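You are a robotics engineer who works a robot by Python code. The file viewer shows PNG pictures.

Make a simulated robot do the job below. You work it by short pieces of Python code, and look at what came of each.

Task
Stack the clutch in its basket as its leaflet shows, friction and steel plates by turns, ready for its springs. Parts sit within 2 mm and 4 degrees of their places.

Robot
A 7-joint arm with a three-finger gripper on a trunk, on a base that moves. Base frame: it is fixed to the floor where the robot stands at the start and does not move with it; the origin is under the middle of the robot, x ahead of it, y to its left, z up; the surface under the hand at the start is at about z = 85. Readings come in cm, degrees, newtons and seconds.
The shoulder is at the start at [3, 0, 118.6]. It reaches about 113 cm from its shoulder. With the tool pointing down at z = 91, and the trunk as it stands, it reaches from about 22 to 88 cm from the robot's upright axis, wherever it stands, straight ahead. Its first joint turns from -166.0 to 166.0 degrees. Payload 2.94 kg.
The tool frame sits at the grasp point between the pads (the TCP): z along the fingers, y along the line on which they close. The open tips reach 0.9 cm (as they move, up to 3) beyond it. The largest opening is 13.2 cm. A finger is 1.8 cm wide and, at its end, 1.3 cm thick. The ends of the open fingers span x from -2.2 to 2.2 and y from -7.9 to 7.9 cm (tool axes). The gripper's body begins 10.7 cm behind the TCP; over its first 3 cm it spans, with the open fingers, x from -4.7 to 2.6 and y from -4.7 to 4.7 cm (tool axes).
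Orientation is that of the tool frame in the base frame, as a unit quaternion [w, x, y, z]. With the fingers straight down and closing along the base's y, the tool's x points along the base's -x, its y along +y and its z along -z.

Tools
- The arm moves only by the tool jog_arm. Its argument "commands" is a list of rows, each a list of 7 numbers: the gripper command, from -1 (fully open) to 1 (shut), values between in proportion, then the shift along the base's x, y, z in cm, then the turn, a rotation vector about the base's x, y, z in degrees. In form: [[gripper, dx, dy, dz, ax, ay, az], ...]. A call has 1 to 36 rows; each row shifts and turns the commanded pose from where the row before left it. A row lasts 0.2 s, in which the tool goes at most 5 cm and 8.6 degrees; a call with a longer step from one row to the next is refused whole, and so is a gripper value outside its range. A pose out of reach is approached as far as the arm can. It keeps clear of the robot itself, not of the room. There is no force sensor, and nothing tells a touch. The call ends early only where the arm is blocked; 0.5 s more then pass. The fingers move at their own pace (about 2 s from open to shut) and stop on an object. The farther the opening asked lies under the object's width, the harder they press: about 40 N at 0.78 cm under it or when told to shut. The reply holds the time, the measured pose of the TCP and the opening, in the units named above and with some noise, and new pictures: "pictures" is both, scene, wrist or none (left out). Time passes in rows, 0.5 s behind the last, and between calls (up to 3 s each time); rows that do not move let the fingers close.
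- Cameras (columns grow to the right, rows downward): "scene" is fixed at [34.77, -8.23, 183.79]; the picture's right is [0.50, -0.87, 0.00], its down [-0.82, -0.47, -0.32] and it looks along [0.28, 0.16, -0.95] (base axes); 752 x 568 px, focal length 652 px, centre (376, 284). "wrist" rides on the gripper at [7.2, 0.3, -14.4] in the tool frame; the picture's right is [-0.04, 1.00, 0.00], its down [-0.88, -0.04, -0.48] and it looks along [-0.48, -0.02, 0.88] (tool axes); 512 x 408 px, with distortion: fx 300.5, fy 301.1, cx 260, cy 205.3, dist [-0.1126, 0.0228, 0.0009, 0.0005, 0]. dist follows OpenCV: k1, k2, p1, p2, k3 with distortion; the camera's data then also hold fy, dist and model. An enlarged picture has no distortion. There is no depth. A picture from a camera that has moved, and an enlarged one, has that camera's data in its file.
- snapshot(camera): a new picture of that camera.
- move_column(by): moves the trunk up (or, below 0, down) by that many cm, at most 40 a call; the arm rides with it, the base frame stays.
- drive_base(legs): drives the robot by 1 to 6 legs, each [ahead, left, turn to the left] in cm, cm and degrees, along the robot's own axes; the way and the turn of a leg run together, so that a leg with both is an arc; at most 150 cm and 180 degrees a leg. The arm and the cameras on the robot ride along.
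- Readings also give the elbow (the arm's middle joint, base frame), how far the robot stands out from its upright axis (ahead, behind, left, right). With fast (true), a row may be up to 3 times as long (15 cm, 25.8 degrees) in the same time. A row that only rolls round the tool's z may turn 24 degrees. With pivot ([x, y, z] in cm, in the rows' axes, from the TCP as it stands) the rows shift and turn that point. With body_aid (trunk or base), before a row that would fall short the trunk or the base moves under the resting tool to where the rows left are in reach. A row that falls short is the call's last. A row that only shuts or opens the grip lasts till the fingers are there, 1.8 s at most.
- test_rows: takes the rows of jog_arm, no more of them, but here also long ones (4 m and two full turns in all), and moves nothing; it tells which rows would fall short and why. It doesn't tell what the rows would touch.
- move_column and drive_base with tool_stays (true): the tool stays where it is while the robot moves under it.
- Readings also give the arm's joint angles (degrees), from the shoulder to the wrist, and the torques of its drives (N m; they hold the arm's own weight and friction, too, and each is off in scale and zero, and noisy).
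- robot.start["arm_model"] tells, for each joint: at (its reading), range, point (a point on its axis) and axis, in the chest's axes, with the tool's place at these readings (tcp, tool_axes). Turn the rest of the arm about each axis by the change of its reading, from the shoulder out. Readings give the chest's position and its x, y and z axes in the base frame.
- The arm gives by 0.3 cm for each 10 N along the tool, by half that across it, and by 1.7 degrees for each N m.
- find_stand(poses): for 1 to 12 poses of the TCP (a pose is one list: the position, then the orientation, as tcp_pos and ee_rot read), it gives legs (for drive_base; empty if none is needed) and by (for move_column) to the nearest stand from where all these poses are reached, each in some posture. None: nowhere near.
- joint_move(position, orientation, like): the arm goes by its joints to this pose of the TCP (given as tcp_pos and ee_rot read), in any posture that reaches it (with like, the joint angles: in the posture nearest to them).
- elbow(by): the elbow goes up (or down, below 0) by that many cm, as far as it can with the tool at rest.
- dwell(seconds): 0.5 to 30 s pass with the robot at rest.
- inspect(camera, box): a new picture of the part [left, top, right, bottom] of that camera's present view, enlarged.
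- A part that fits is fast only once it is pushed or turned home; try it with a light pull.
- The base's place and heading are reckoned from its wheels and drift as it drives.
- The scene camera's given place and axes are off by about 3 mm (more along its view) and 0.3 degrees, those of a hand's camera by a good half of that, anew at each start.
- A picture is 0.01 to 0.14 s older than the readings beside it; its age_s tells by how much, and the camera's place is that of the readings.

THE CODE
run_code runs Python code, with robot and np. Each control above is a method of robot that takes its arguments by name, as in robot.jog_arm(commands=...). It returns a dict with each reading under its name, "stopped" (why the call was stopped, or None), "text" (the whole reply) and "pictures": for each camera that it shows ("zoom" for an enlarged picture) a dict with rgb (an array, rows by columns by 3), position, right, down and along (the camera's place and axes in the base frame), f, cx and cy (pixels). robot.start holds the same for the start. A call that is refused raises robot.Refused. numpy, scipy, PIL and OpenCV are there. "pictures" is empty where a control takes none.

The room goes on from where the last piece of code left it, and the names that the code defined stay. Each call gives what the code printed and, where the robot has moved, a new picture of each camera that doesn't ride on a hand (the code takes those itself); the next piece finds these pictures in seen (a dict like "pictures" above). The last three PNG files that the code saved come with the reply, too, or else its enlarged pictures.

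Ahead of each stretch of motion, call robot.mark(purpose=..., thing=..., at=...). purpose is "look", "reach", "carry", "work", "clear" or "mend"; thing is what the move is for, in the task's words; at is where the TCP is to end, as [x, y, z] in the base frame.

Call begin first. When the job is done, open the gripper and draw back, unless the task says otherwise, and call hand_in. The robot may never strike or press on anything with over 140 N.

Request:
begin()

```text
The code runs in /workdir/runs/start0.
time_s: 0.0
tcp_pos: [49.4, 21.39, 120.35]
ee_rot: [-0.002, 0.0, 1.0, -0.001]
gripper_width: 13.19
joint angles: [-24.6, 2.5, 14.5, 98.2, 0.0, 64.7, 24.6]
joint torques: [-2.1, -12.76, -20.65, -11.39, 0.25, -0.27, -0.02]
elbow: [13.37, 4.85, 161.04]
trunk travel left (down, up): [-25.0, 29.0]
robot x, y, heading: [-0.03, -0.19, 0.2]
stands out: [55.5, 27.0, 30.2, 27.0]
chest position: [0.41, 0.31, 118.6]
chest axes: [[1.0, 0.0, -0.0035], [0.0, 1.0, -0.0023], [0.0035, 0.0023, 1.0]]
at 0 s; pictures: scene
```

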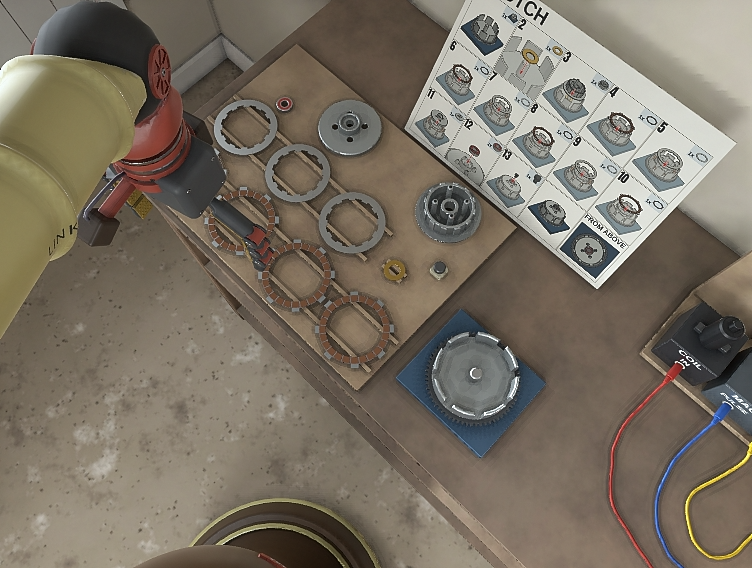

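```python
from PIL import Image
import cv2, json
def save(p, name, s=1):
    a = p['rgb'] if isinstance(p, dict) else p
    im = Image.fromarray(a)
    if s!=1: im = im.resize((int(im.width*s), int(im.height*s)), Image.LANCZOS)
    im.save(name)
print({k:(v if k not in('pictures',) else list(v)) for k,v in robot.start.items()})
r = robot.inspect(camera='scene', box=[400,0,745,295])
z = r['pictures']['zoom']
print({k:v for k,v in z.items() if k!='rgb'}, z['rgb'].shape)
save(z,'leaf.png')
```

```text
{'stopped': None, 'text': 'time_s: 0.0\ntcp_pos: [49.4, 21.39, 120.35]\nee_rot: [-0.002, 0.0, 1.0, -0.001]\ngripper_width: 13.19\njoint angles: [-24.6, 2.5, 14.5, 98.2, 0.0, 64.7, 24.6]\njoint torques: [-2.1, -12.76, -20.65, -11.39, 0.25, -0.27, -0.02]\nelbow: [13.37, 4.85, 161.04]\ntrunk travel left (down, up): [-25.0, 29.0]\nrobot x, y, heading: [-0.03, -0.19, 0.2]\nstands out: [55.5, 27.0, 30.2, 27.0]\nchest position: [0.41, 0.31, 118.6]\nchest axes: [[1.0, 0.0, -0.0035], [0.0, 1.0, -0.0023], [0.0035, 0.0023, 1.0]]', 'time_s': 0.0, 'tcp_pos': [49.4, 21.39, 120.35], 'ee_rot': [-0.002, 0.0, 1.0, -0.001], 'gripper_width': 13.19, 'joint angles': [-24.6, 2.5, 14.5, 98.2, 0.0, 64.7, 24.6], 'joint torques': [-2.1, -12.76, -20.65, -11.39, 0.25, -0.27, -0.02], 'elbow': [13.37, 4.85, 161.04], 'trunk travel left (down, up)': [-25.0, 29.0], 'robot x, y, heading': [-0.03, -0.19, 0.2], 'stands out': [55.5, 27.0, 30.2, 27.0], 'chest position': [0.41, 0.31, 118.6], 'chest axes': [[1.0, 0.0, -0.0035], [0.0, 1.0, -0.0023], [0.0035, 0.0023, 1.0]], 'pictures': ['scene', 'wrist'], 'arm_model': {'at': [-24.61, 2.48, 14.46, 98.16, 0.01, 64.75, 24.61], 'range': [[-164.0, 164.0], [-84.0, 118.0], [-26.0, 95.0], [2.0, 147.0], [-164.0, 164.0], [-115.0, 115.0], [-172.0, 172.0]], 'point': [[2.65, -0.23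, -17.68], [2.59, -0.27, 0.12], [3.39, 0.08, 22.46], [12.86, 4.4, 42.68], [25.34, 10.12, 40.9], [48.49, 20.74, 29.1], [48.54, 20.76, 22.1]], 'axis': [[0.0035, 0.0023, -1.0], [-0.4165, 0.9091, 0.0006], [-0.4165, 0.9091, 0.0006], [-0.4165, 0.9091, 0.0006], [0.8248, 0.3782, -0.4204], [-0.4165, 0.9091, 0.0007], [0.0059, 0.0035, -1.0]], 'slides': [False, False, False, False, False, False, False], 'tcp': [48.65, 20.83, 2.3], 'tool_axes': [[-1.0, -0.0001, -0.0059], [-0.0001, 1.0, 0.0035], [0.0059, 0.0035, -1.0]]}}
{'position': array([ 34.77,  -8.23, 183.79]), 'right': array([ 0.5007, -0.8656,  0.    ]), 'down': array([-0.8195, -0.4741, -0.3221]), 'along': array([ 0.2788,  0.1613, -0.9467]), 'f': 1254.7, 'cx': 28.0, 'cy': 546.8, 'age_s': 0.03} (568, 752, 3)
at 0 s; pictures: leaf.png
```

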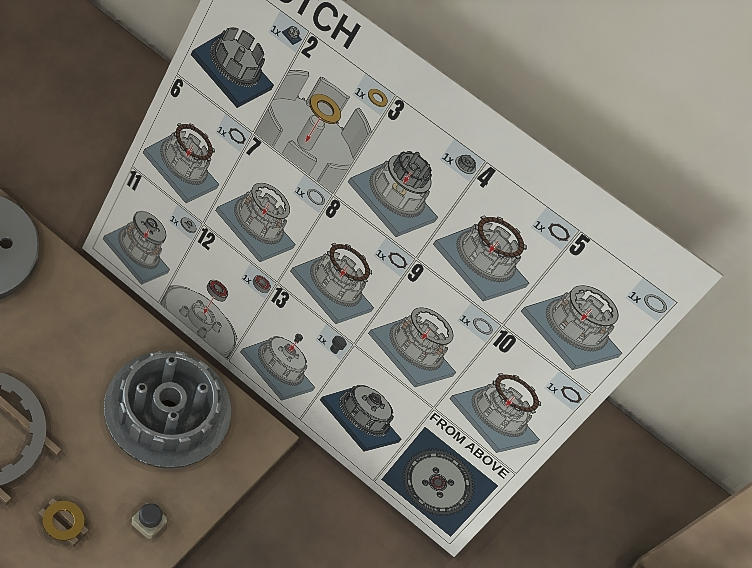

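```python
def zoom(box, name=None, cam='scene'):
    z = robot.inspect(camera=cam, box=list(box))['pictures']['zoom']
    if name: save(z,name)
    return z
def rotsave(z,name,ang):
    Image.fromarray(z['rgb']).resize((1128,852),Image.LANCZOS).rotate(ang,Image.BICUBIC,expand=True).save(name)
z=zoom([440,0,620,136]); rotsave(z,'a.png',32)
z=zoom([405,60,585,196]); rotsave(z,'b.png',32)
z=zoom([480,150,660,286]); rotsave(z,'c.png',32)
```

```text
at 0 s; pictures: a.png, b.png, c.png
```

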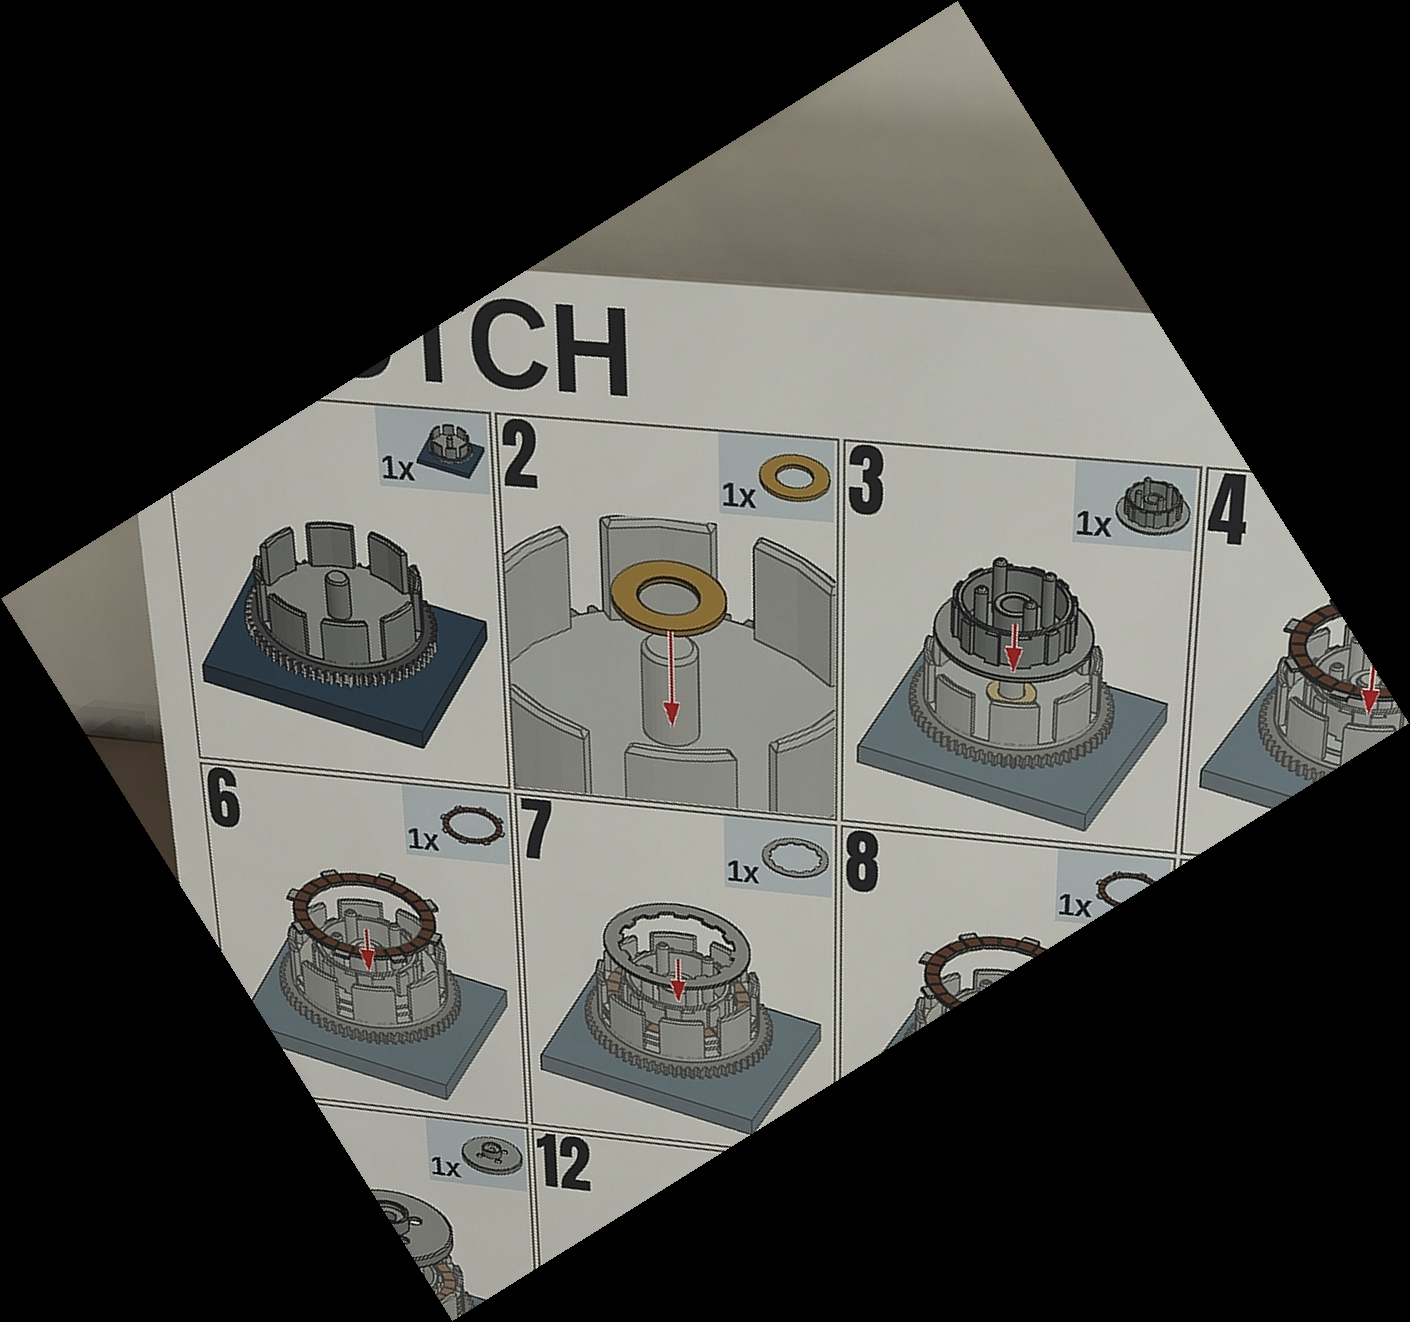

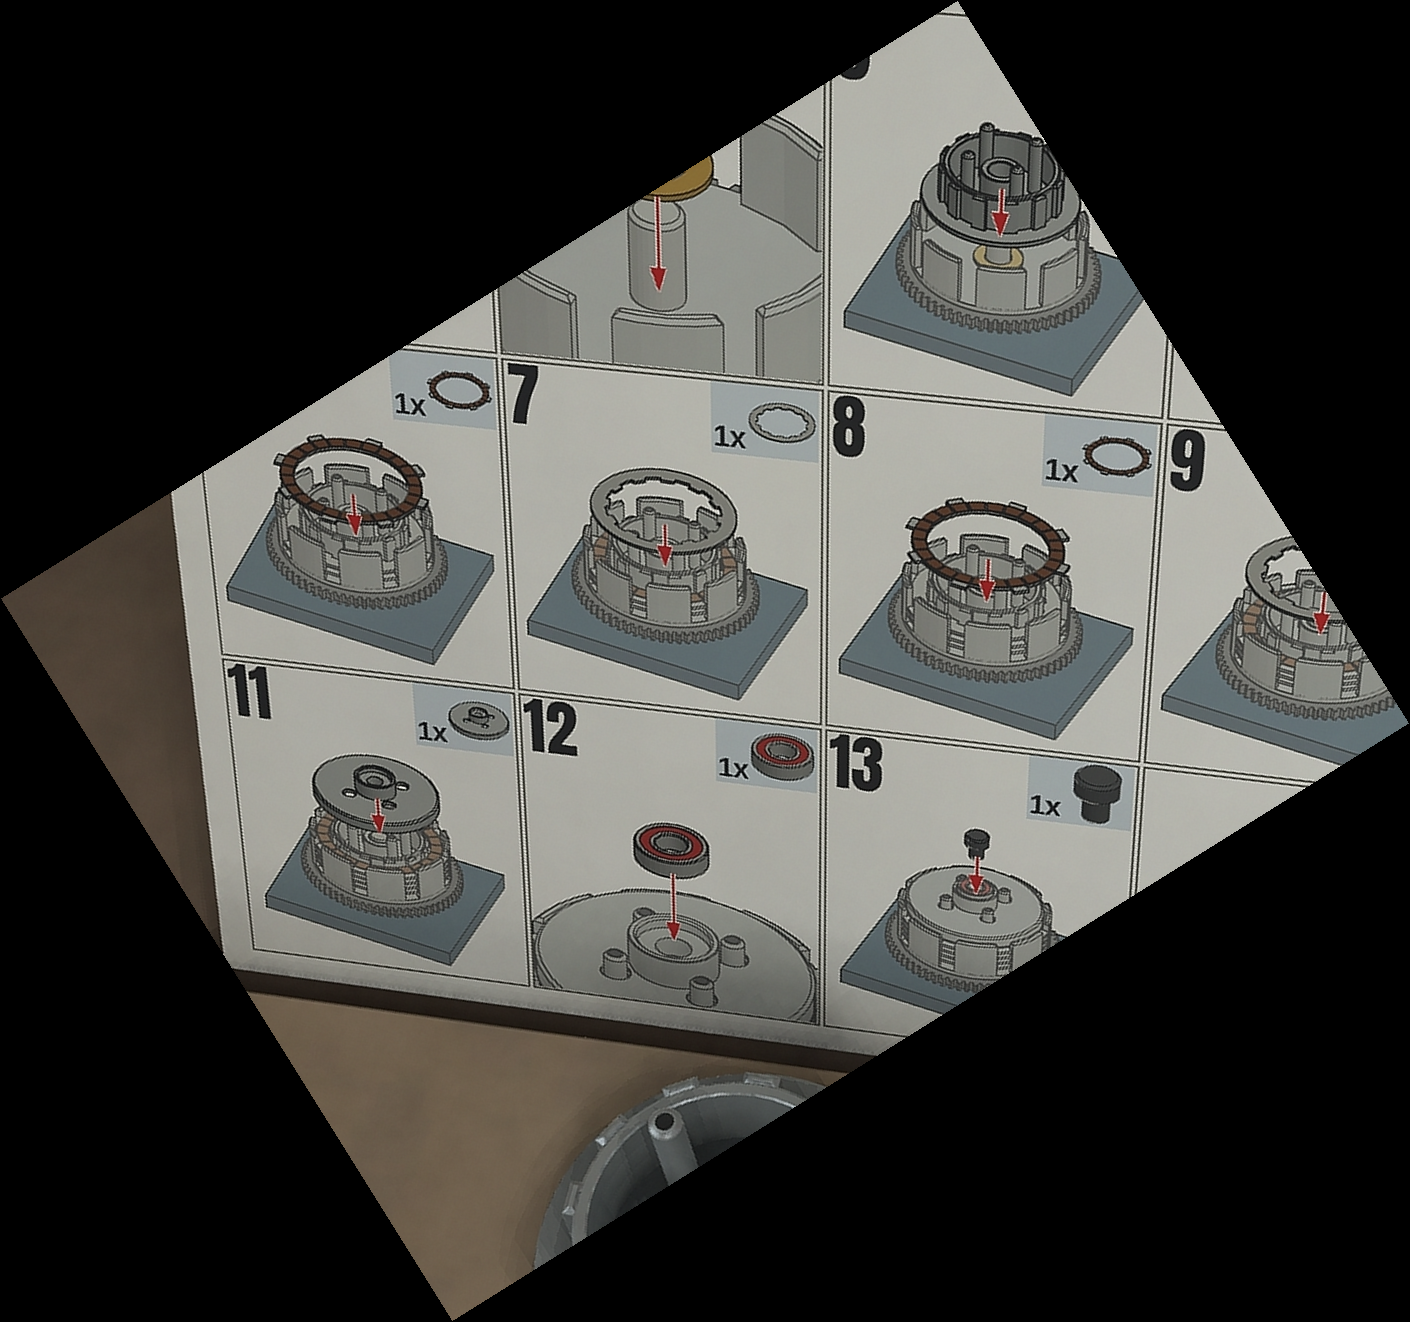

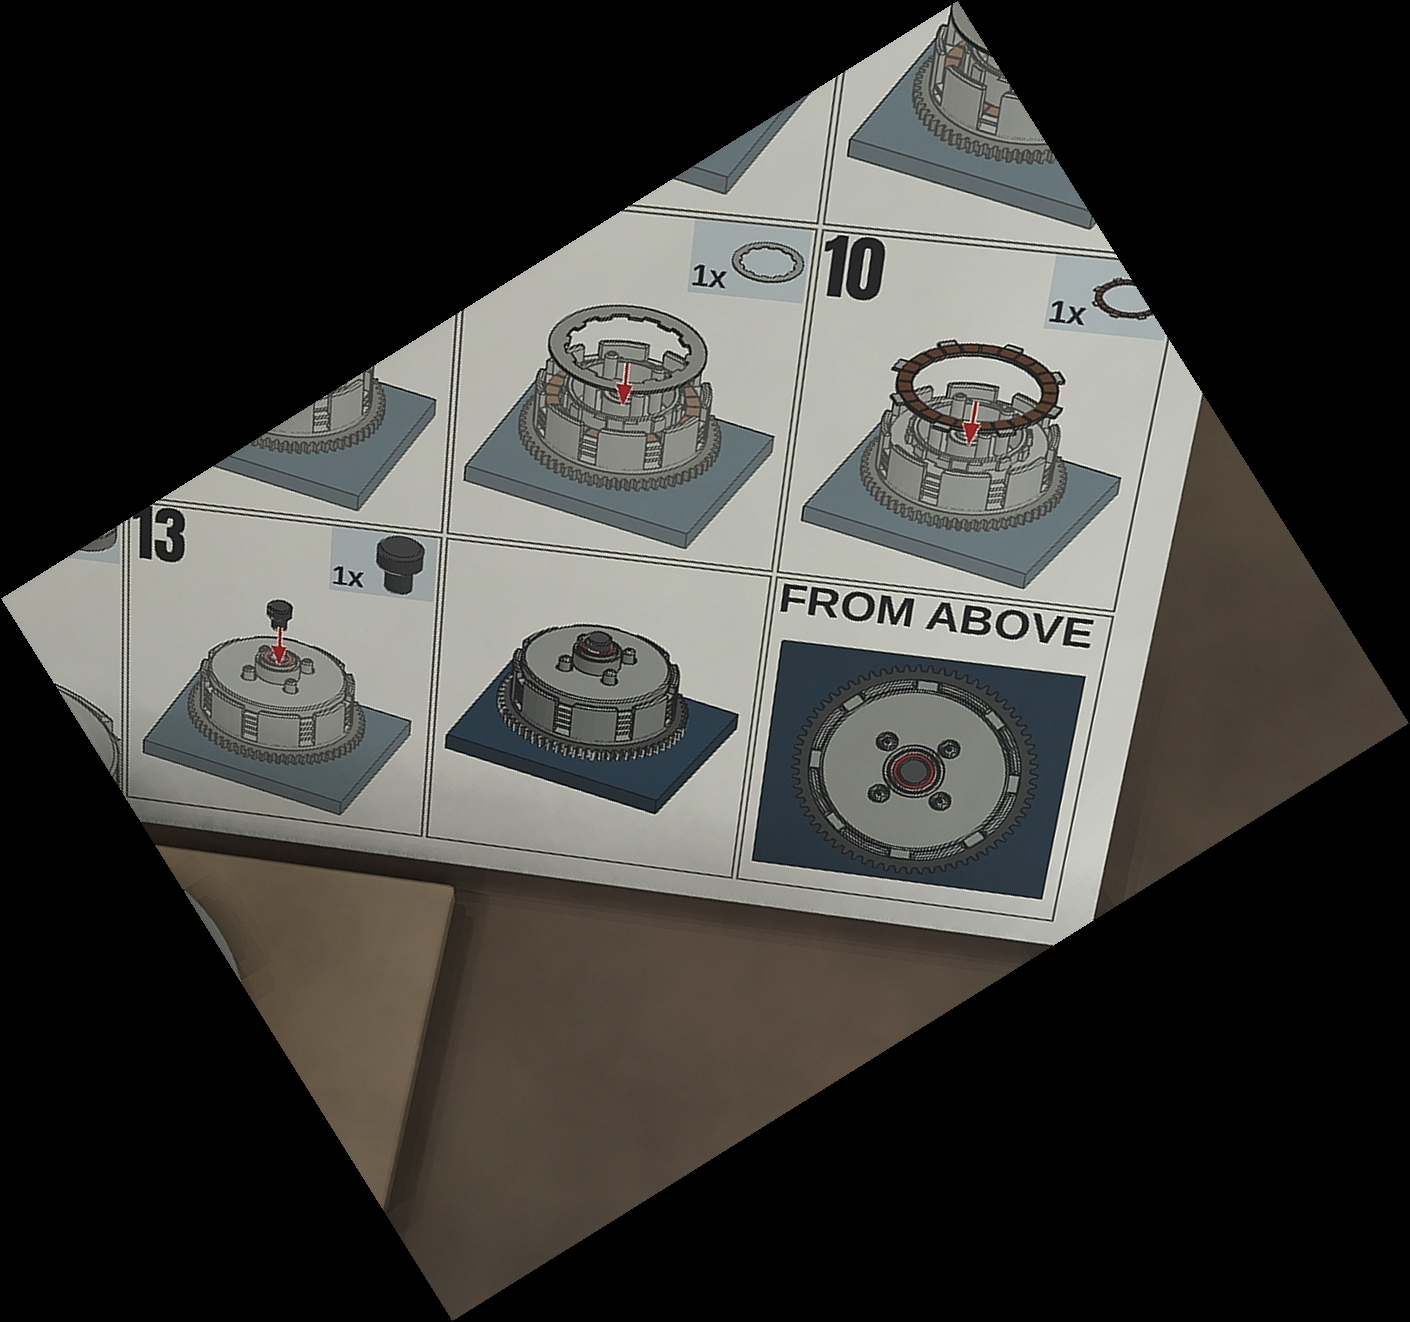

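```python
z1=zoom([390,295,560,465],'a.png')
z2=zoom([365,170,515,300],'b.png')
z3=zoom([170,60,410,270],'c.png')
```

```text
at 0 s; pictures: a.png, b.png, c.png
```

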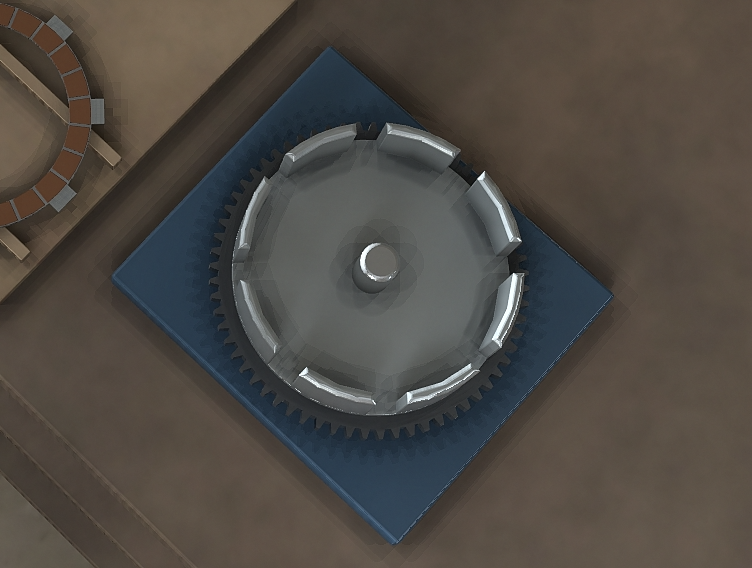

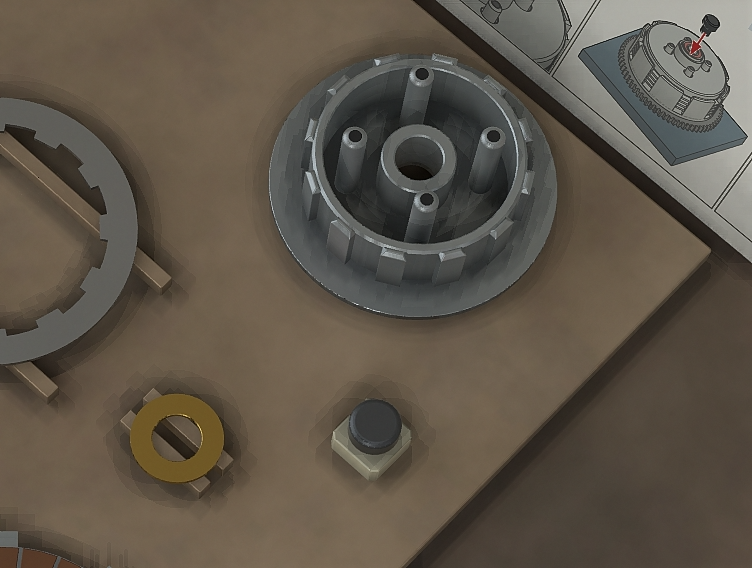

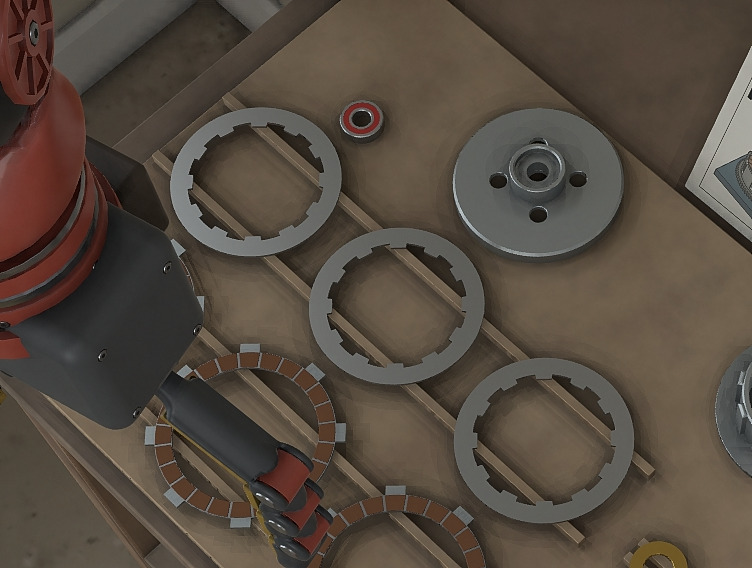

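```python
w=robot.snapshot(camera='wrist')['pictures']['wrist']
print({k:v for k,v in w.items() if k!='rgb'})
save(w,'a.png',2)
z4=zoom([190,170,410,390],'b.png')
```

```text
{'position': array([ 42.23,  21.57, 134.7 ]), 'right': array([ 0.0439,  0.9991, -0.0019]), 'down': array([ 0.8794, -0.0377,  0.4746]), 'along': array([ 0.4741, -0.0225, -0.8802]), 'f': 300.5, 'cx': 260.0, 'cy': 205.3, 'fy': 301.1, 'dist': array([-0.1126,  0.0228,  0.0009,  0.0005,  0.    ]), 'model': 'radial', 'age_s': 0.032}
at 0 s; pictures: a.png, b.png
```

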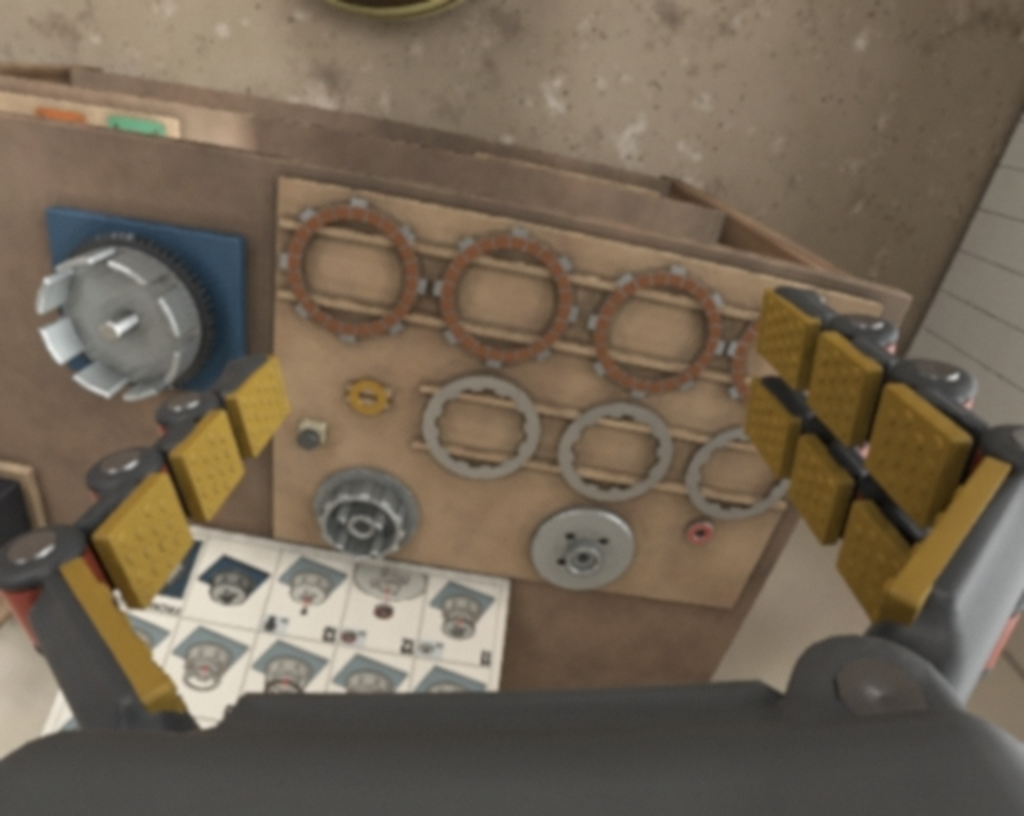

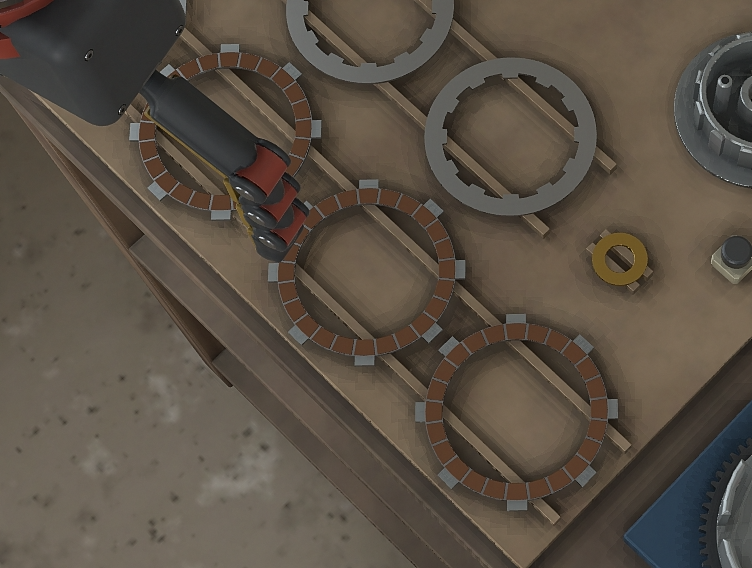

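```python
from scipy.spatial.transform import Rotation as Rot
from scipy.optimize import least_squares
from scipy import ndimage as ndi
def camR(p):
    R=np.array([p['right'],p['down'],p['along']],float)
    u,s,vt=np.linalg.svd(R); return u@vt
def proj(p,X):
    X=np.asarray(X,float); c=(X-np.asarray(p['position']))@camR(p).T
    x=c[...,0]/c[...,2]; y=c[...,1]/c[...,2]
    if p.get('dist') is not None:
        k1,k2,p1,p2,k3=p['dist']; r2=x*x+y*y; d=1+k1*r2+k2*r2*r2+k3*r2**3
        x,y=x*d+2*p1*x*y+p2*(r2+2*x*x), y*d+p1*(r2+2*y*y)+2*p2*x*y
    return np.stack([p['f']*x+p['cx'],p.get('fy',p['f'])*y+p['cy']],-1)
def ray(p,uv):
    uv=np.asarray(uv,float); sh=uv.shape[:-1]
    if p.get('dist') is not None:
        K=np.array([[p['f'],0,p['cx']],[0,p.get('fy',p['f']),p['cy']],[0,0,1]])
        xy=cv2.undistortPointsIter(uv.reshape(-1,1,2),K,np.array(p['dist']),None,None,(3,50,1e-9)).reshape(sh+(2,))
    else: xy=(uv-[p['cx'],p['cy']])/[p['f'],p.get('fy',p['f'])]
    d=np.concatenate([xy,np.ones(sh+(1,))],-1)@camR(p)
    return d/np.linalg.norm(d,axis=-1,keepdims=True)
def onz(p,uv,z):
    d=ray(p,uv); o=np.asarray(p['position']); t=(z-o[2])/d[...,2]
    return o+d*t[...,None]
def tri(obs):
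    A=np.zeros((3,3));b=np.zeros(3)
    for p,uv in obs:
        d=ray(p,uv);M=np.eye(3)-np.outer(d,d);A+=M;b+=M@np.asarray(p['position'])
    X=np.linalg.solve(A,b)
    return X,[np.round(proj(p,X)-uv,1) for p,uv in obs]
def ortho(p,c,half,z,res=0.02):
    # picture up = +x, left = +y
    n=int(2*half/res); g=(np.arange(n)-(n-1)/2)*res
    X=np.stack([c[0]-g[:,None]+0*g[None,:], c[1]-g[None,:]+0*g[:,None], np.full((n,n),z)],-1)
    uv=proj(p,X).astype(np.float32)
    return cv2.remap(p['rgb'],uv[...,0],uv[...,1],cv2.INTER_CUBIC)
S0=robot.snapshot(camera='scene')['pictures']['scene']; W0=w
np.set_printoptions(precision=3,suppress=True,linewidth=160)
print('washer',tri([(z2,[177,438]),(W0,[369/2,397/2])]))
print('bearing',tri([(z3,[361,118]),(W0,[700/2,533/2])]))
print('pusher',tri([(z2,[375,423]),(W0,[308/2,439/2])]))
print('shaft',tri([(z1,[379,261]),(W0,[112/2,329/2])]))
print('S1',tri([(z3,[544,440]),(W0,[481/2,427/2])]))
print('S2',tri([(z3,[397,306]),(W0,[616/2,451/2])]))
print('F1',tri([(z4,[516,411]),(W0,[353/2,270/2])]))
print('board corner',tri([(z4,[521,567]),(W0,[279/2,178/2])]))
print('hub boss',tri([(z2,[419,158]),(W0,[362/2,526/2])]))
print('pp boss',tri([(z3,[537,168]),(W0,[584/2,560/2])]))
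print('blue corner',tri([(z1,[113,277]),(W0,[243/2,238/2])]))
print('blue corner',tri([(z1,[397,541]),(W0,[48/2,209/2])]))
save(ortho(S0,[58,12],45,87,0.08),'a.png')
```

```text
washer (array([66.506,  6.818, 86.617]), [array([-1.6,  9.3]), array([0.7, 1.8])])
bearing (array([84.616, 39.059, 85.294]), [array([2.3, 3.5]), array([1.1, 0.7])])
pusher (array([70.098,  0.727, 87.771]), [array([-1.7, 11.9]), array([0.9, 2.1])])
shaft (array([ 56.923, -11.635,  91.945]), [array([-3.6,  8.9]), array([0.7, 2.5])])
S1 (array([70.273, 16.809, 86.343]), [array([-0.1,  6.9]), array([1.1, 2. ])])
S2 (array([74.051, 29.693, 85.238]), [array([1.5, 5.7]), array([1.2, 1.4])])
F1 (array([54.803,  7.408, 87.127]), [array([-3. ,  6.7]), array([0.5, 2.7])])
board corner (array([47.164,  2.553, 86.721]), [array([-3. ,  4.5]), array([0.2, 2.1])])
hub boss (array([80.084,  4.196, 88.091]), [array([ 0.3, 10. ]), array([0.9, 1.6])])
pp boss (array([85.975, 26.479, 87.312]), [array([1.8, 4.6]), array([1.1, 1. ])])
blue corner (array([51.752, -1.744, 86.035]), [array([-3.8,  7.2]), array([0.4, 2.2])])
blue corner (array([ 47.838, -18.049,  86.511]), [array([-3.9,  6.8]), array([0.4, 2.1])])
at 0 s; pictures: a.png
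```

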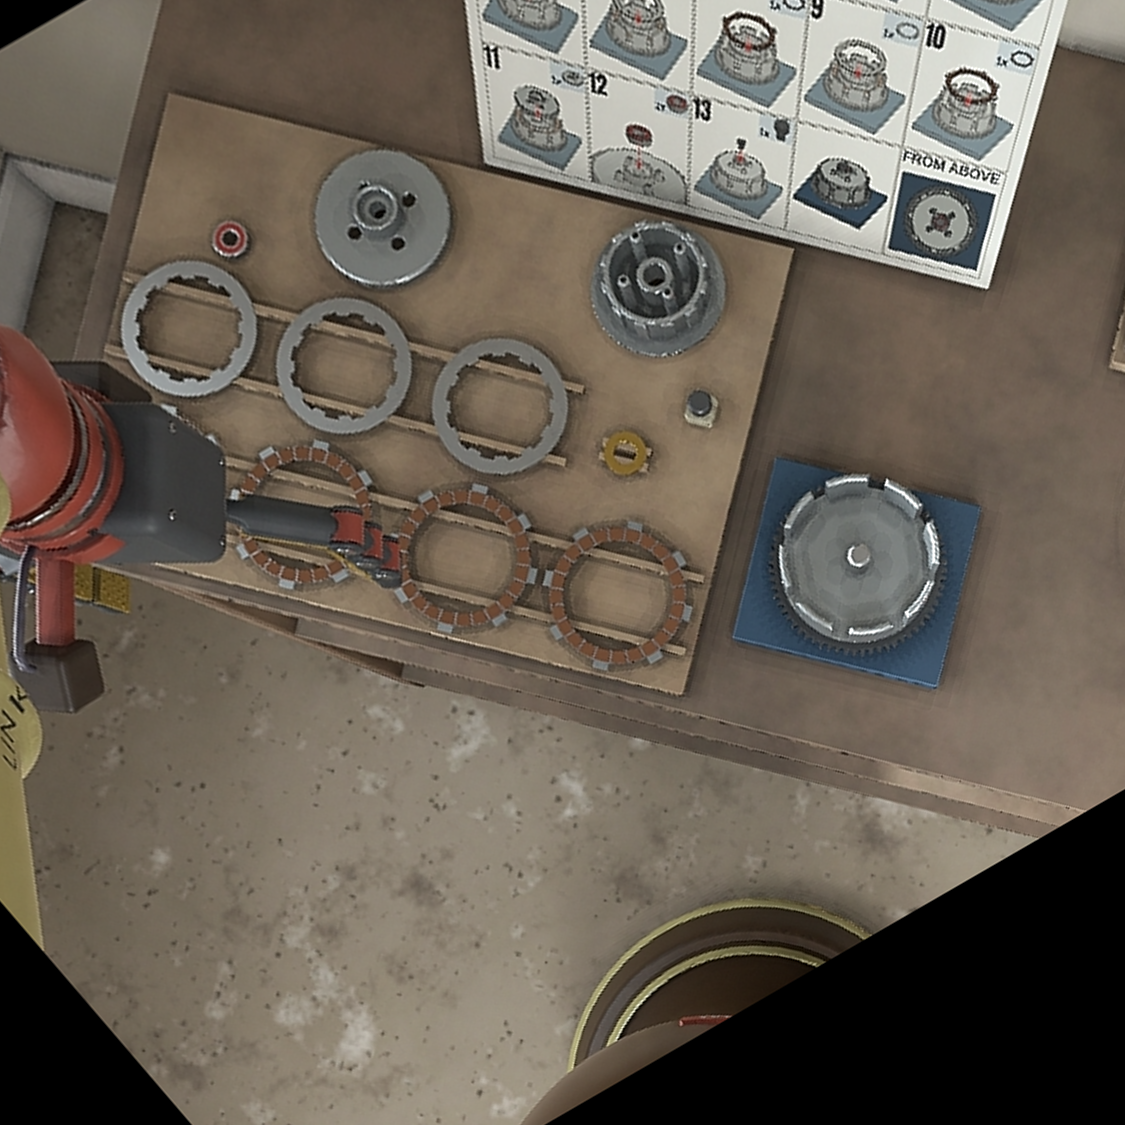

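```python
wz1=zoom([10,95,135,205],'a.png','wrist')
wz2=zoom([130,175,250,290],'b.png','wrist')
wz3=zoom([250,200,390,305],'c.png','wrist')
for q in (wz1,wz2,wz3): print({k:v for k,v in q.items() if k!='rgb'},q['rgb'].shape)
```

```text
{'position': array([ 42.23,  21.57, 134.7 ]), 'right': array([ 0.044,  0.999, -0.002]), 'down': array([ 0.879, -0.038,  0.475]), 'along': array([ 0.474, -0.022, -0.88 ]), 'f': 1016.4, 'cx': 937.5, 'cy': 410.8, 'age_s': 0.032} (410, 512, 3)
{'position': array([ 42.23,  21.57, 134.7 ]), 'right': array([ 0.044,  0.999, -0.002]), 'down': array([ 0.879, -0.038,  0.475]), 'along': array([ 0.474, -0.022, -0.88 ]), 'f': 1042.8, 'cx': 505.9, 'cy': 107.4, 'age_s': 0.032} (410, 512, 3)
{'position': array([ 42.23,  21.57, 134.7 ]), 'right': array([ 0.044,  0.999, -0.002]), 'down': array([ 0.879, -0.038,  0.475]), 'along': array([ 0.474, -0.022, -0.88 ]), 'f': 1065.1, 'cx': 35.8, 'cy': 32.3, 'age_s': 0.032} (410, 512, 3)
at 0 s; pictures: a.png, b.png, c.png
```

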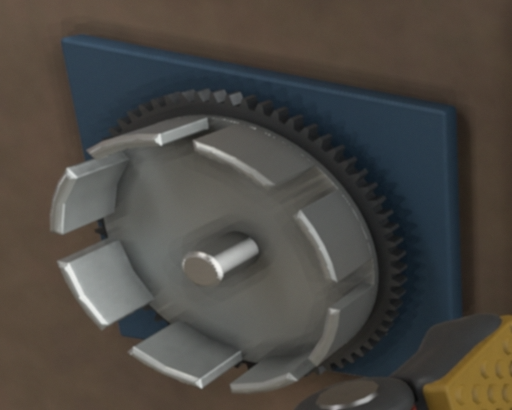

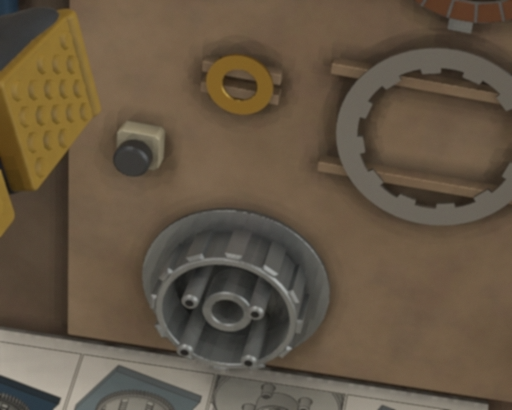

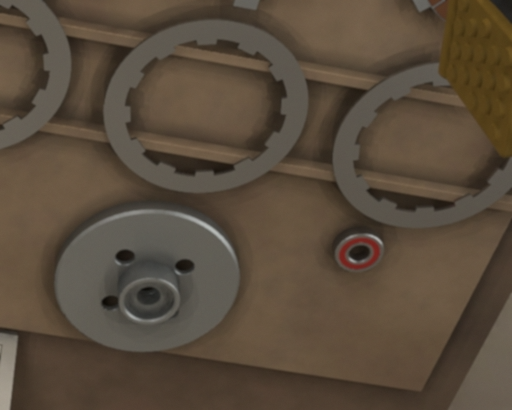

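```python
def zs(c,z=87,name=None,wd=126):
    u,v=proj(S0,[c[0],c[1],z]); h=wd*568/752
    return zoom([int(round(u-wd/2)),int(round(v-h/2)),int(round(u+wd/2)),int(round(v+h/2))],name)
Zb=zs([56.9,-11.6],90,'a.png',140)
Zh=zs([80.1,4.2],88,'b.png')
Zp=zs([86,26.5],87,'c.png')
print(Zb['f'],Zh['f'],Zp['f'])
```

```text
3492.0 3889.3 3889.3
at 0 s; pictures: a.png, b.png, c.png
```

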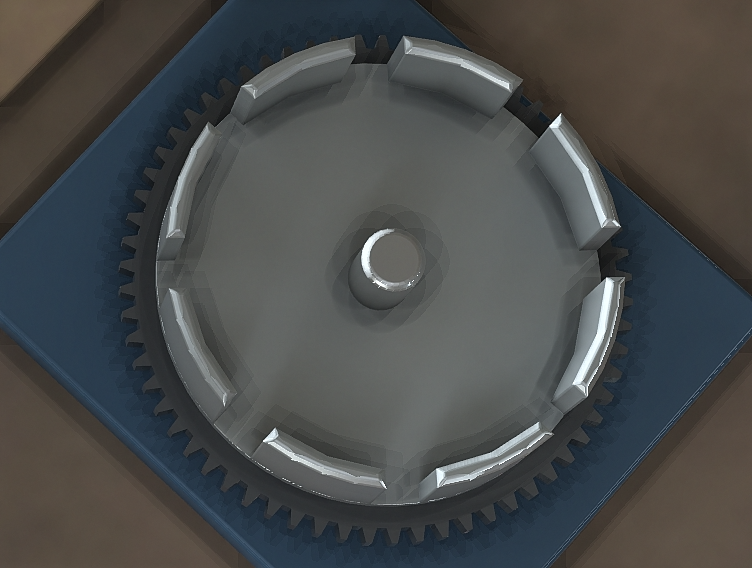

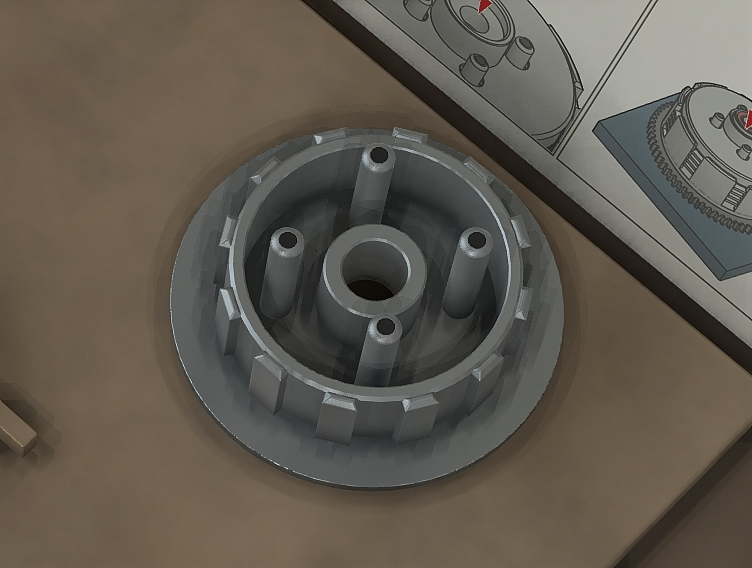

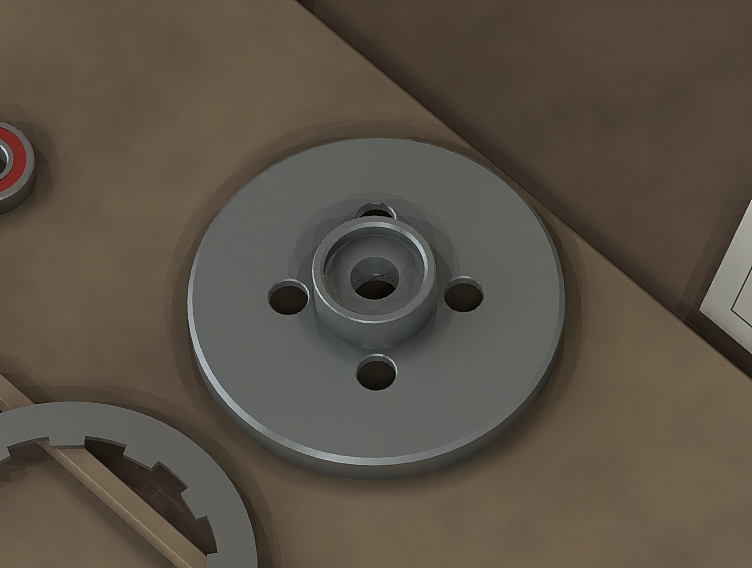

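```python
Zf1=zs([54.8,7.4],87,'a.png')
Zs1=zs([70.3,16.8],87,'b.png')
Zw=zs([68.5,4],87,'c.png')
Zs2=zs([73.6,29.4],87); Zs3=zs([76.6,42],87); Zbe=zs([84.3,38.7],86); Zf2=zs([58.2,20],87); Zf3=zs([61.5,32.5],87)
```

```text
at 0 s; pictures: a.png, b.png, c.png
```

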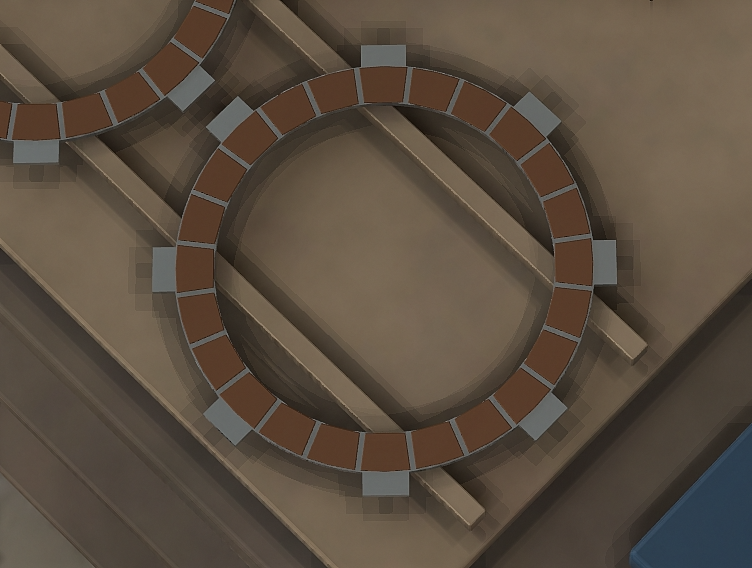

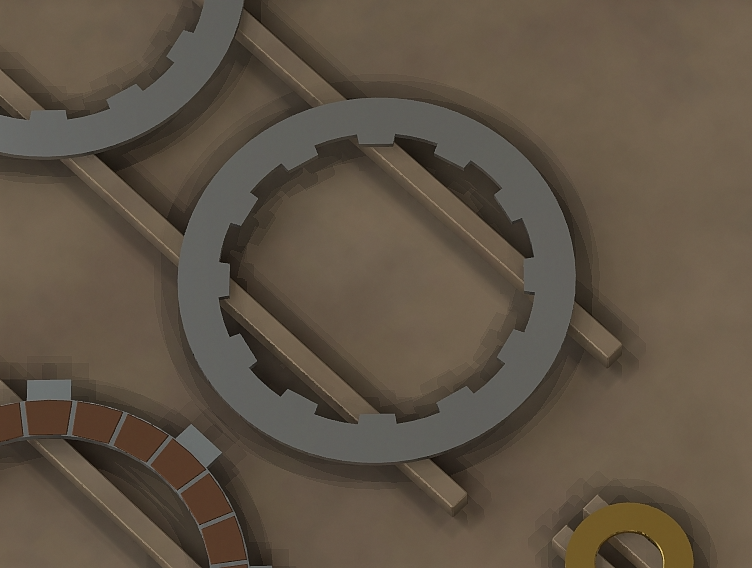

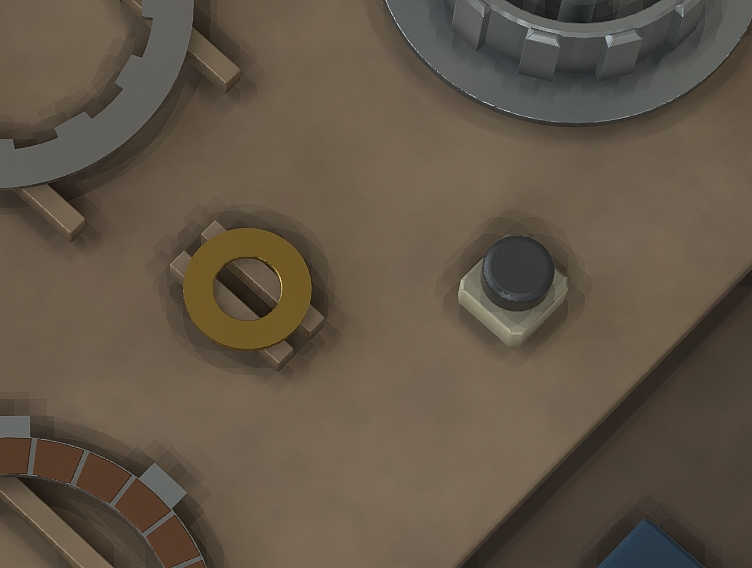

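```python
def circ(p,pts,z):
    P=onz(p,np.array(pts,float),z)[:,:2]
    A=np.c_[2*P,np.ones(len(P))];s=np.linalg.lstsq(A,(P**2).sum(1),rcond=None)[0]
    r=np.sqrt(s[2]+s[0]**2+s[1]**2)
    return s[:2],r,np.round(np.linalg.norm(P-s[:2],axis=1)-r,3)
print('F tabs',circ(Zf1,[[383,45],[615,262],[385,495],[153,270]],87))
print('F out',circ(Zf1,[[383,66],[593,262],[385,471],[176,270]],87))
print('F in',circ(Zf1,[[383,103],[554,262],[385,432],[215,270]],87))
print('tabw',np.linalg.norm(np.diff(onz(Zf1,[[361,45],[406,44]],87),axis=0)))
print('S out',circ(Zs1,[[377,98],[576,277],[377,462],[178,280]],87))
print('S teeth',circ(Zs1,[[376,143],[524,275],[377,414],[229,280]],87))
print('W out',circ(Zw,[[247,228],[312,288],[247,349],[183,288]],87))
print('W in',circ(Zw,[[247,257],[282,288],[247,321],[213,288]],87))
print('basket top out',circ(Zb,[[356,36],[404,36],[523,80],[562,113],[621,228],[625,279],[552,432],[437,484],[386,488],[263,441],[168,236],[208,123],[243,85]],91.5))
print('basket floor',circ(Zb,[[372,64],[599,262],[400,504],[157,265]],88.2))
print('shaft',circ(Zb,[[393,228],[425,260],[393,292],[361,260]],91.5))
print('hub flange',circ(Zh,[[170,310],[565,310],[368,487],[368,128]],86.3))
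print('hub drum out',circ(Zh,[[229,262],[522,268],[374,402],[376,135]],88.8))
print('hub boss',circ(Zh,[[323,271],[427,271],[375,224],[375,319]],88.8))
print('hub bore',circ(Zh,[[340,270],[411,270],[375,238],[375,301]],88.8))
print('hub posts',circ(Zh,[[379,154],[477,240],[385,326],[287,240]],90.5))
print('pp',circ(Zp,[[188,302],[565,302],[376,138],[376,466]],86.8))
print('pp holes',circ(Zp,[[288,297],[463,294],[376,371]],86.8))
print('pp boss',circ(Zp,[[312,269],[436,269],[374,216],[374,323]],88.3))
Zg=zoom([190,170,316,290],'a.png')
g1=zoom([0,150,170,330],'b.png','wrist')
g2=zoom([350,120,512,330],'c.png','wrist')
```

```text
F tabs (array([55.321,  7.491]), np.float64(5.999833897064134), array([ 0.015, -0.015,  0.015, -0.015]))
F out (array([55.343,  7.489]), np.float64(5.408222732270284), array([ 0.006, -0.006,  0.006, -0.006]))
F in (array([55.338,  7.487]), np.float64(4.395283624438152), array([ 0.004, -0.004,  0.004, -0.004]))
tabw 1.1885878656720594
S out (array([70.482, 16.89 ]), np.float64(5.399322554485537), array([-0.005,  0.005, -0.005,  0.005]))
S teeth (array([70.479, 16.905]), np.float64(4.011475808454358), array([ 0.005, -0.005,  0.005, -0.005]))
W out (array([66.728,  6.887]), np.float64(1.7061397341559068), array([-0.002,  0.002, -0.002,  0.002]))
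W in (array([66.711,  6.876]), np.float64(0.9076946489669677), array([-0.006,  0.006, -0.006,  0.006]))
basket top out (array([ 57.54 , -11.679]), np.float64(6.097869273649764), array([ 0.011, -0.014, -0.014,  0.017,  0.021,  0.013, -0.041, -0.044,  0.033,  0.043, -0.02 , -0.008,  0.003]))
basket floor (array([ 57.55 , -11.703]), np.float64(6.116444911105741), array([-0.005,  0.005, -0.005,  0.005]))
shaft (array([ 57.422, -11.665]), np.float64(0.8578864372608027), array([ 0.004, -0.004,  0.004, -0.004]))
hub flange (array([80.263,  4.325]), np.float64(5.427933548695218), array([ 0.006,  0.006, -0.006, -0.005]))
hub drum out (array([80.189,  4.335]), np.float64(3.9488075716650552), array([-0.009, -0.009,  0.009,  0.009]))
hub boss (array([80.068,  4.285]), np.float64(1.4026098924749357), array([-0.004, -0.004,  0.004,  0.004]))
hub bore (array([80.123,  4.3  ]), np.float64(0.944182893803585), array([ 0.011,  0.01 , -0.011, -0.011]))
hub posts (array([80.173,  4.338]), np.float64(2.5152818516454043), array([-0.001,  0.001, -0.001,  0.001]))
pp (array([85.678, 26.346]), np.float64(5.41036657109206), array([-0.003, -0.003,  0.003,  0.003]))
pp holes (array([85.805, 26.456]), np.float64(2.5115675617435613), array([-0.,  0., -0.]))
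pp boss (array([85.701, 26.378]), np.float64(1.7527196781745087), array([ 0.004,  0.004, -0.004, -0.004]))
at 0 s; pictures: a.png, b.png, c.png
```

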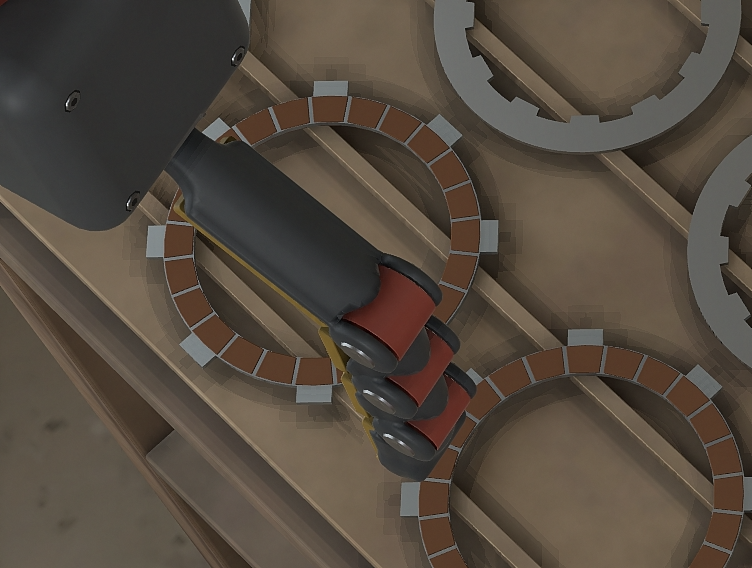

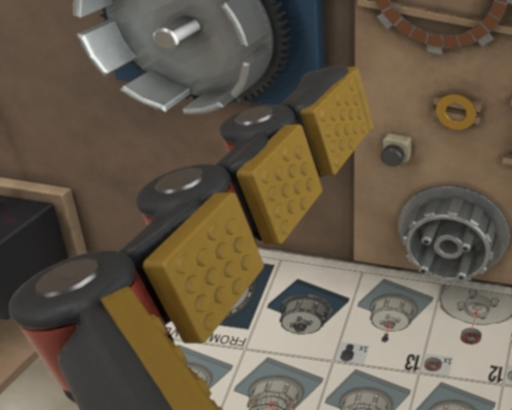

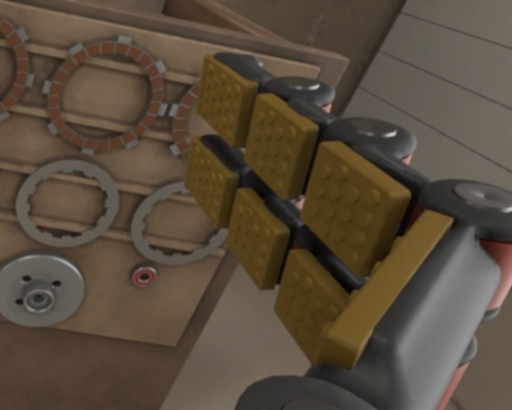

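```python
def Rq(q): return Rot.from_quat([q[1],q[2],q[3],q[0]]).as_matrix()
st=robot.start
T0=np.array(st['tcp_pos']);R0=Rq(st['ee_rot'])
def totool(X,T=T0,R=R0): return (np.asarray(X)-T)@R
def ontoolplane(p,uv,ax,val,T=T0,R=R0):
    d=ray(p,uv)@R;o=totool(p['position'],T,R)
    t=(val-o[ax])/d[...,ax]; return o+d*t[...,None]
print('cam in tool',totool(W0['position']), camR(W0)@R0)
print('left distal',ontoolplane(g1,[[358,68],[373,125],[336,176],[315,115]],1,-6.6))
print('left mid',ontoolplane(g1,[[301,125],[322,189],[279,243],[251,171]],1,-6.6))
print('left prox',ontoolplane(g1,[[235,194],[263,265],[200,341],[163,264]],1,-6.6))
print('right distal a',ontoolplane(g2,[[205,55],[196,108],[232,149],[243,92]],1,6.6))
print('right distal b',ontoolplane(g2,[[191,136],[185,182],[217,227],[226,178]],1,6.6))
# heights by offsets of concentric circles
def hz(p,pts,c,zr):
    zs_=np.linspace(zr-4,zr+4,161);e=[np.linalg.norm(circ(p,pts,z)[0]-c) for z in zs_];z=zs_[np.argmin(e)]
    return round(z,2),round(min(e),3),round(circ(p,pts,z)[1],3)
for zf in (85.8,86.0,86.3):
    c=circ(Zh,[[170,310],[565,310],[368,487],[368,128]],zf);print(zf,c[:2]);c=c[0]
    print(' drum',hz(Zh,[[229,262],[522,268],[374,402],[376,135]],c,89),'boss',hz(Zh,[[323,271],[427,271],[375,224],[375,319]],c,89),'posts',hz(Zh,[[379,154],[477,240],[385,326],[287,240]],c,90))
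c=circ(Zb,[[372,64],[599,262],[400,504],[157,265]],88.2)[0]
print('basket top',hz(Zb,[[356,36],[404,36],[523,80],[562,113],[621,228],[625,279],[552,432],[437,484],[386,488],[263,441],[168,236],[208,123],[243,85]],c,91))
print('shaft',hz(Zb,[[393,228],[425,260],[393,292],[361,260]],c,91))
save(ortho(Zb,[57.55,-11.7],7.5,91.5,0.015),'a.png')
save(ortho(Zh,[80.26,4.33],6.5,88.7,0.013),'b.png')
save(ortho(Zs1,[70.48,16.9],6.5,87,0.013),'c.png')
```

```text
cam in tool [  7.227   0.151 -14.322] [[-0.044  0.999 -0.   ]
 [-0.877 -0.039 -0.478]
 [-0.478 -0.021  0.878]]
left distal [[ 1.287 -6.6    0.162]
 [-0.359 -6.6    0.167]
 [-0.345 -6.6   -2.321]
 [ 1.288 -6.6   -2.406]]
left mid [[ 1.381 -6.6   -3.03 ]
 [-0.225 -6.6   -3.023]
 [-0.144 -6.6   -4.961]
 [ 1.499 -6.6   -4.97 ]]
left prox [[ 1.411 -6.6   -5.558]
 [-0.148 -6.6   -5.58 ]
 [-0.023 -6.6   -7.466]
 [ 1.498 -6.6   -7.433]]
right distal a [[ 2.218  6.6    1.288]
 [ 0.498  6.6    1.332]
 [ 0.452  6.6   -1.444]
 [ 2.071  6.6   -1.421]]
right distal b [[-0.497  6.6    1.376]
 [-2.164  6.6    1.273]
 [-2.073  6.6   -1.483]
 [-0.454  6.6   -1.434]]
85.8 (array([80.496,  4.39 ]), np.float64(5.455771960576551))
 drum (np.float64(88.15), np.float64(0.031), np.float64(3.976)) boss (np.float64(87.9), np.float64(0.013), np.float64(1.416)) posts (np.float64(89.85), np.float64(0.037), np.float64(2.533))
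86.0 (array([80.403,  4.364]), np.float64(5.444636595824))
 drum (np.float64(88.35), np.float64(0.03), np.float64(3.968)) boss (np.float64(88.1), np.float64(0.013), np.float64(1.413)) posts (np.float64(90.05), np.float64(0.037), np.float64(2.527))
86.3 (array([80.263,  4.325]), np.float64(5.427933548695218))
 drum (np.float64(88.65), np.float64(0.029), np.float64(3.955)) boss (np.float64(88.4), np.float64(0.013), np.float64(1.409)) posts (np.float64(90.35), np.float64(0.037), np.float64(2.519))
basket top (np.float64(91.45), np.float64(0.022), np.float64(6.101))
shaft (np.float64(90.95), np.float64(0.019), np.float64(0.863))
at 0 s; pictures: a.png, b.png, c.png
```

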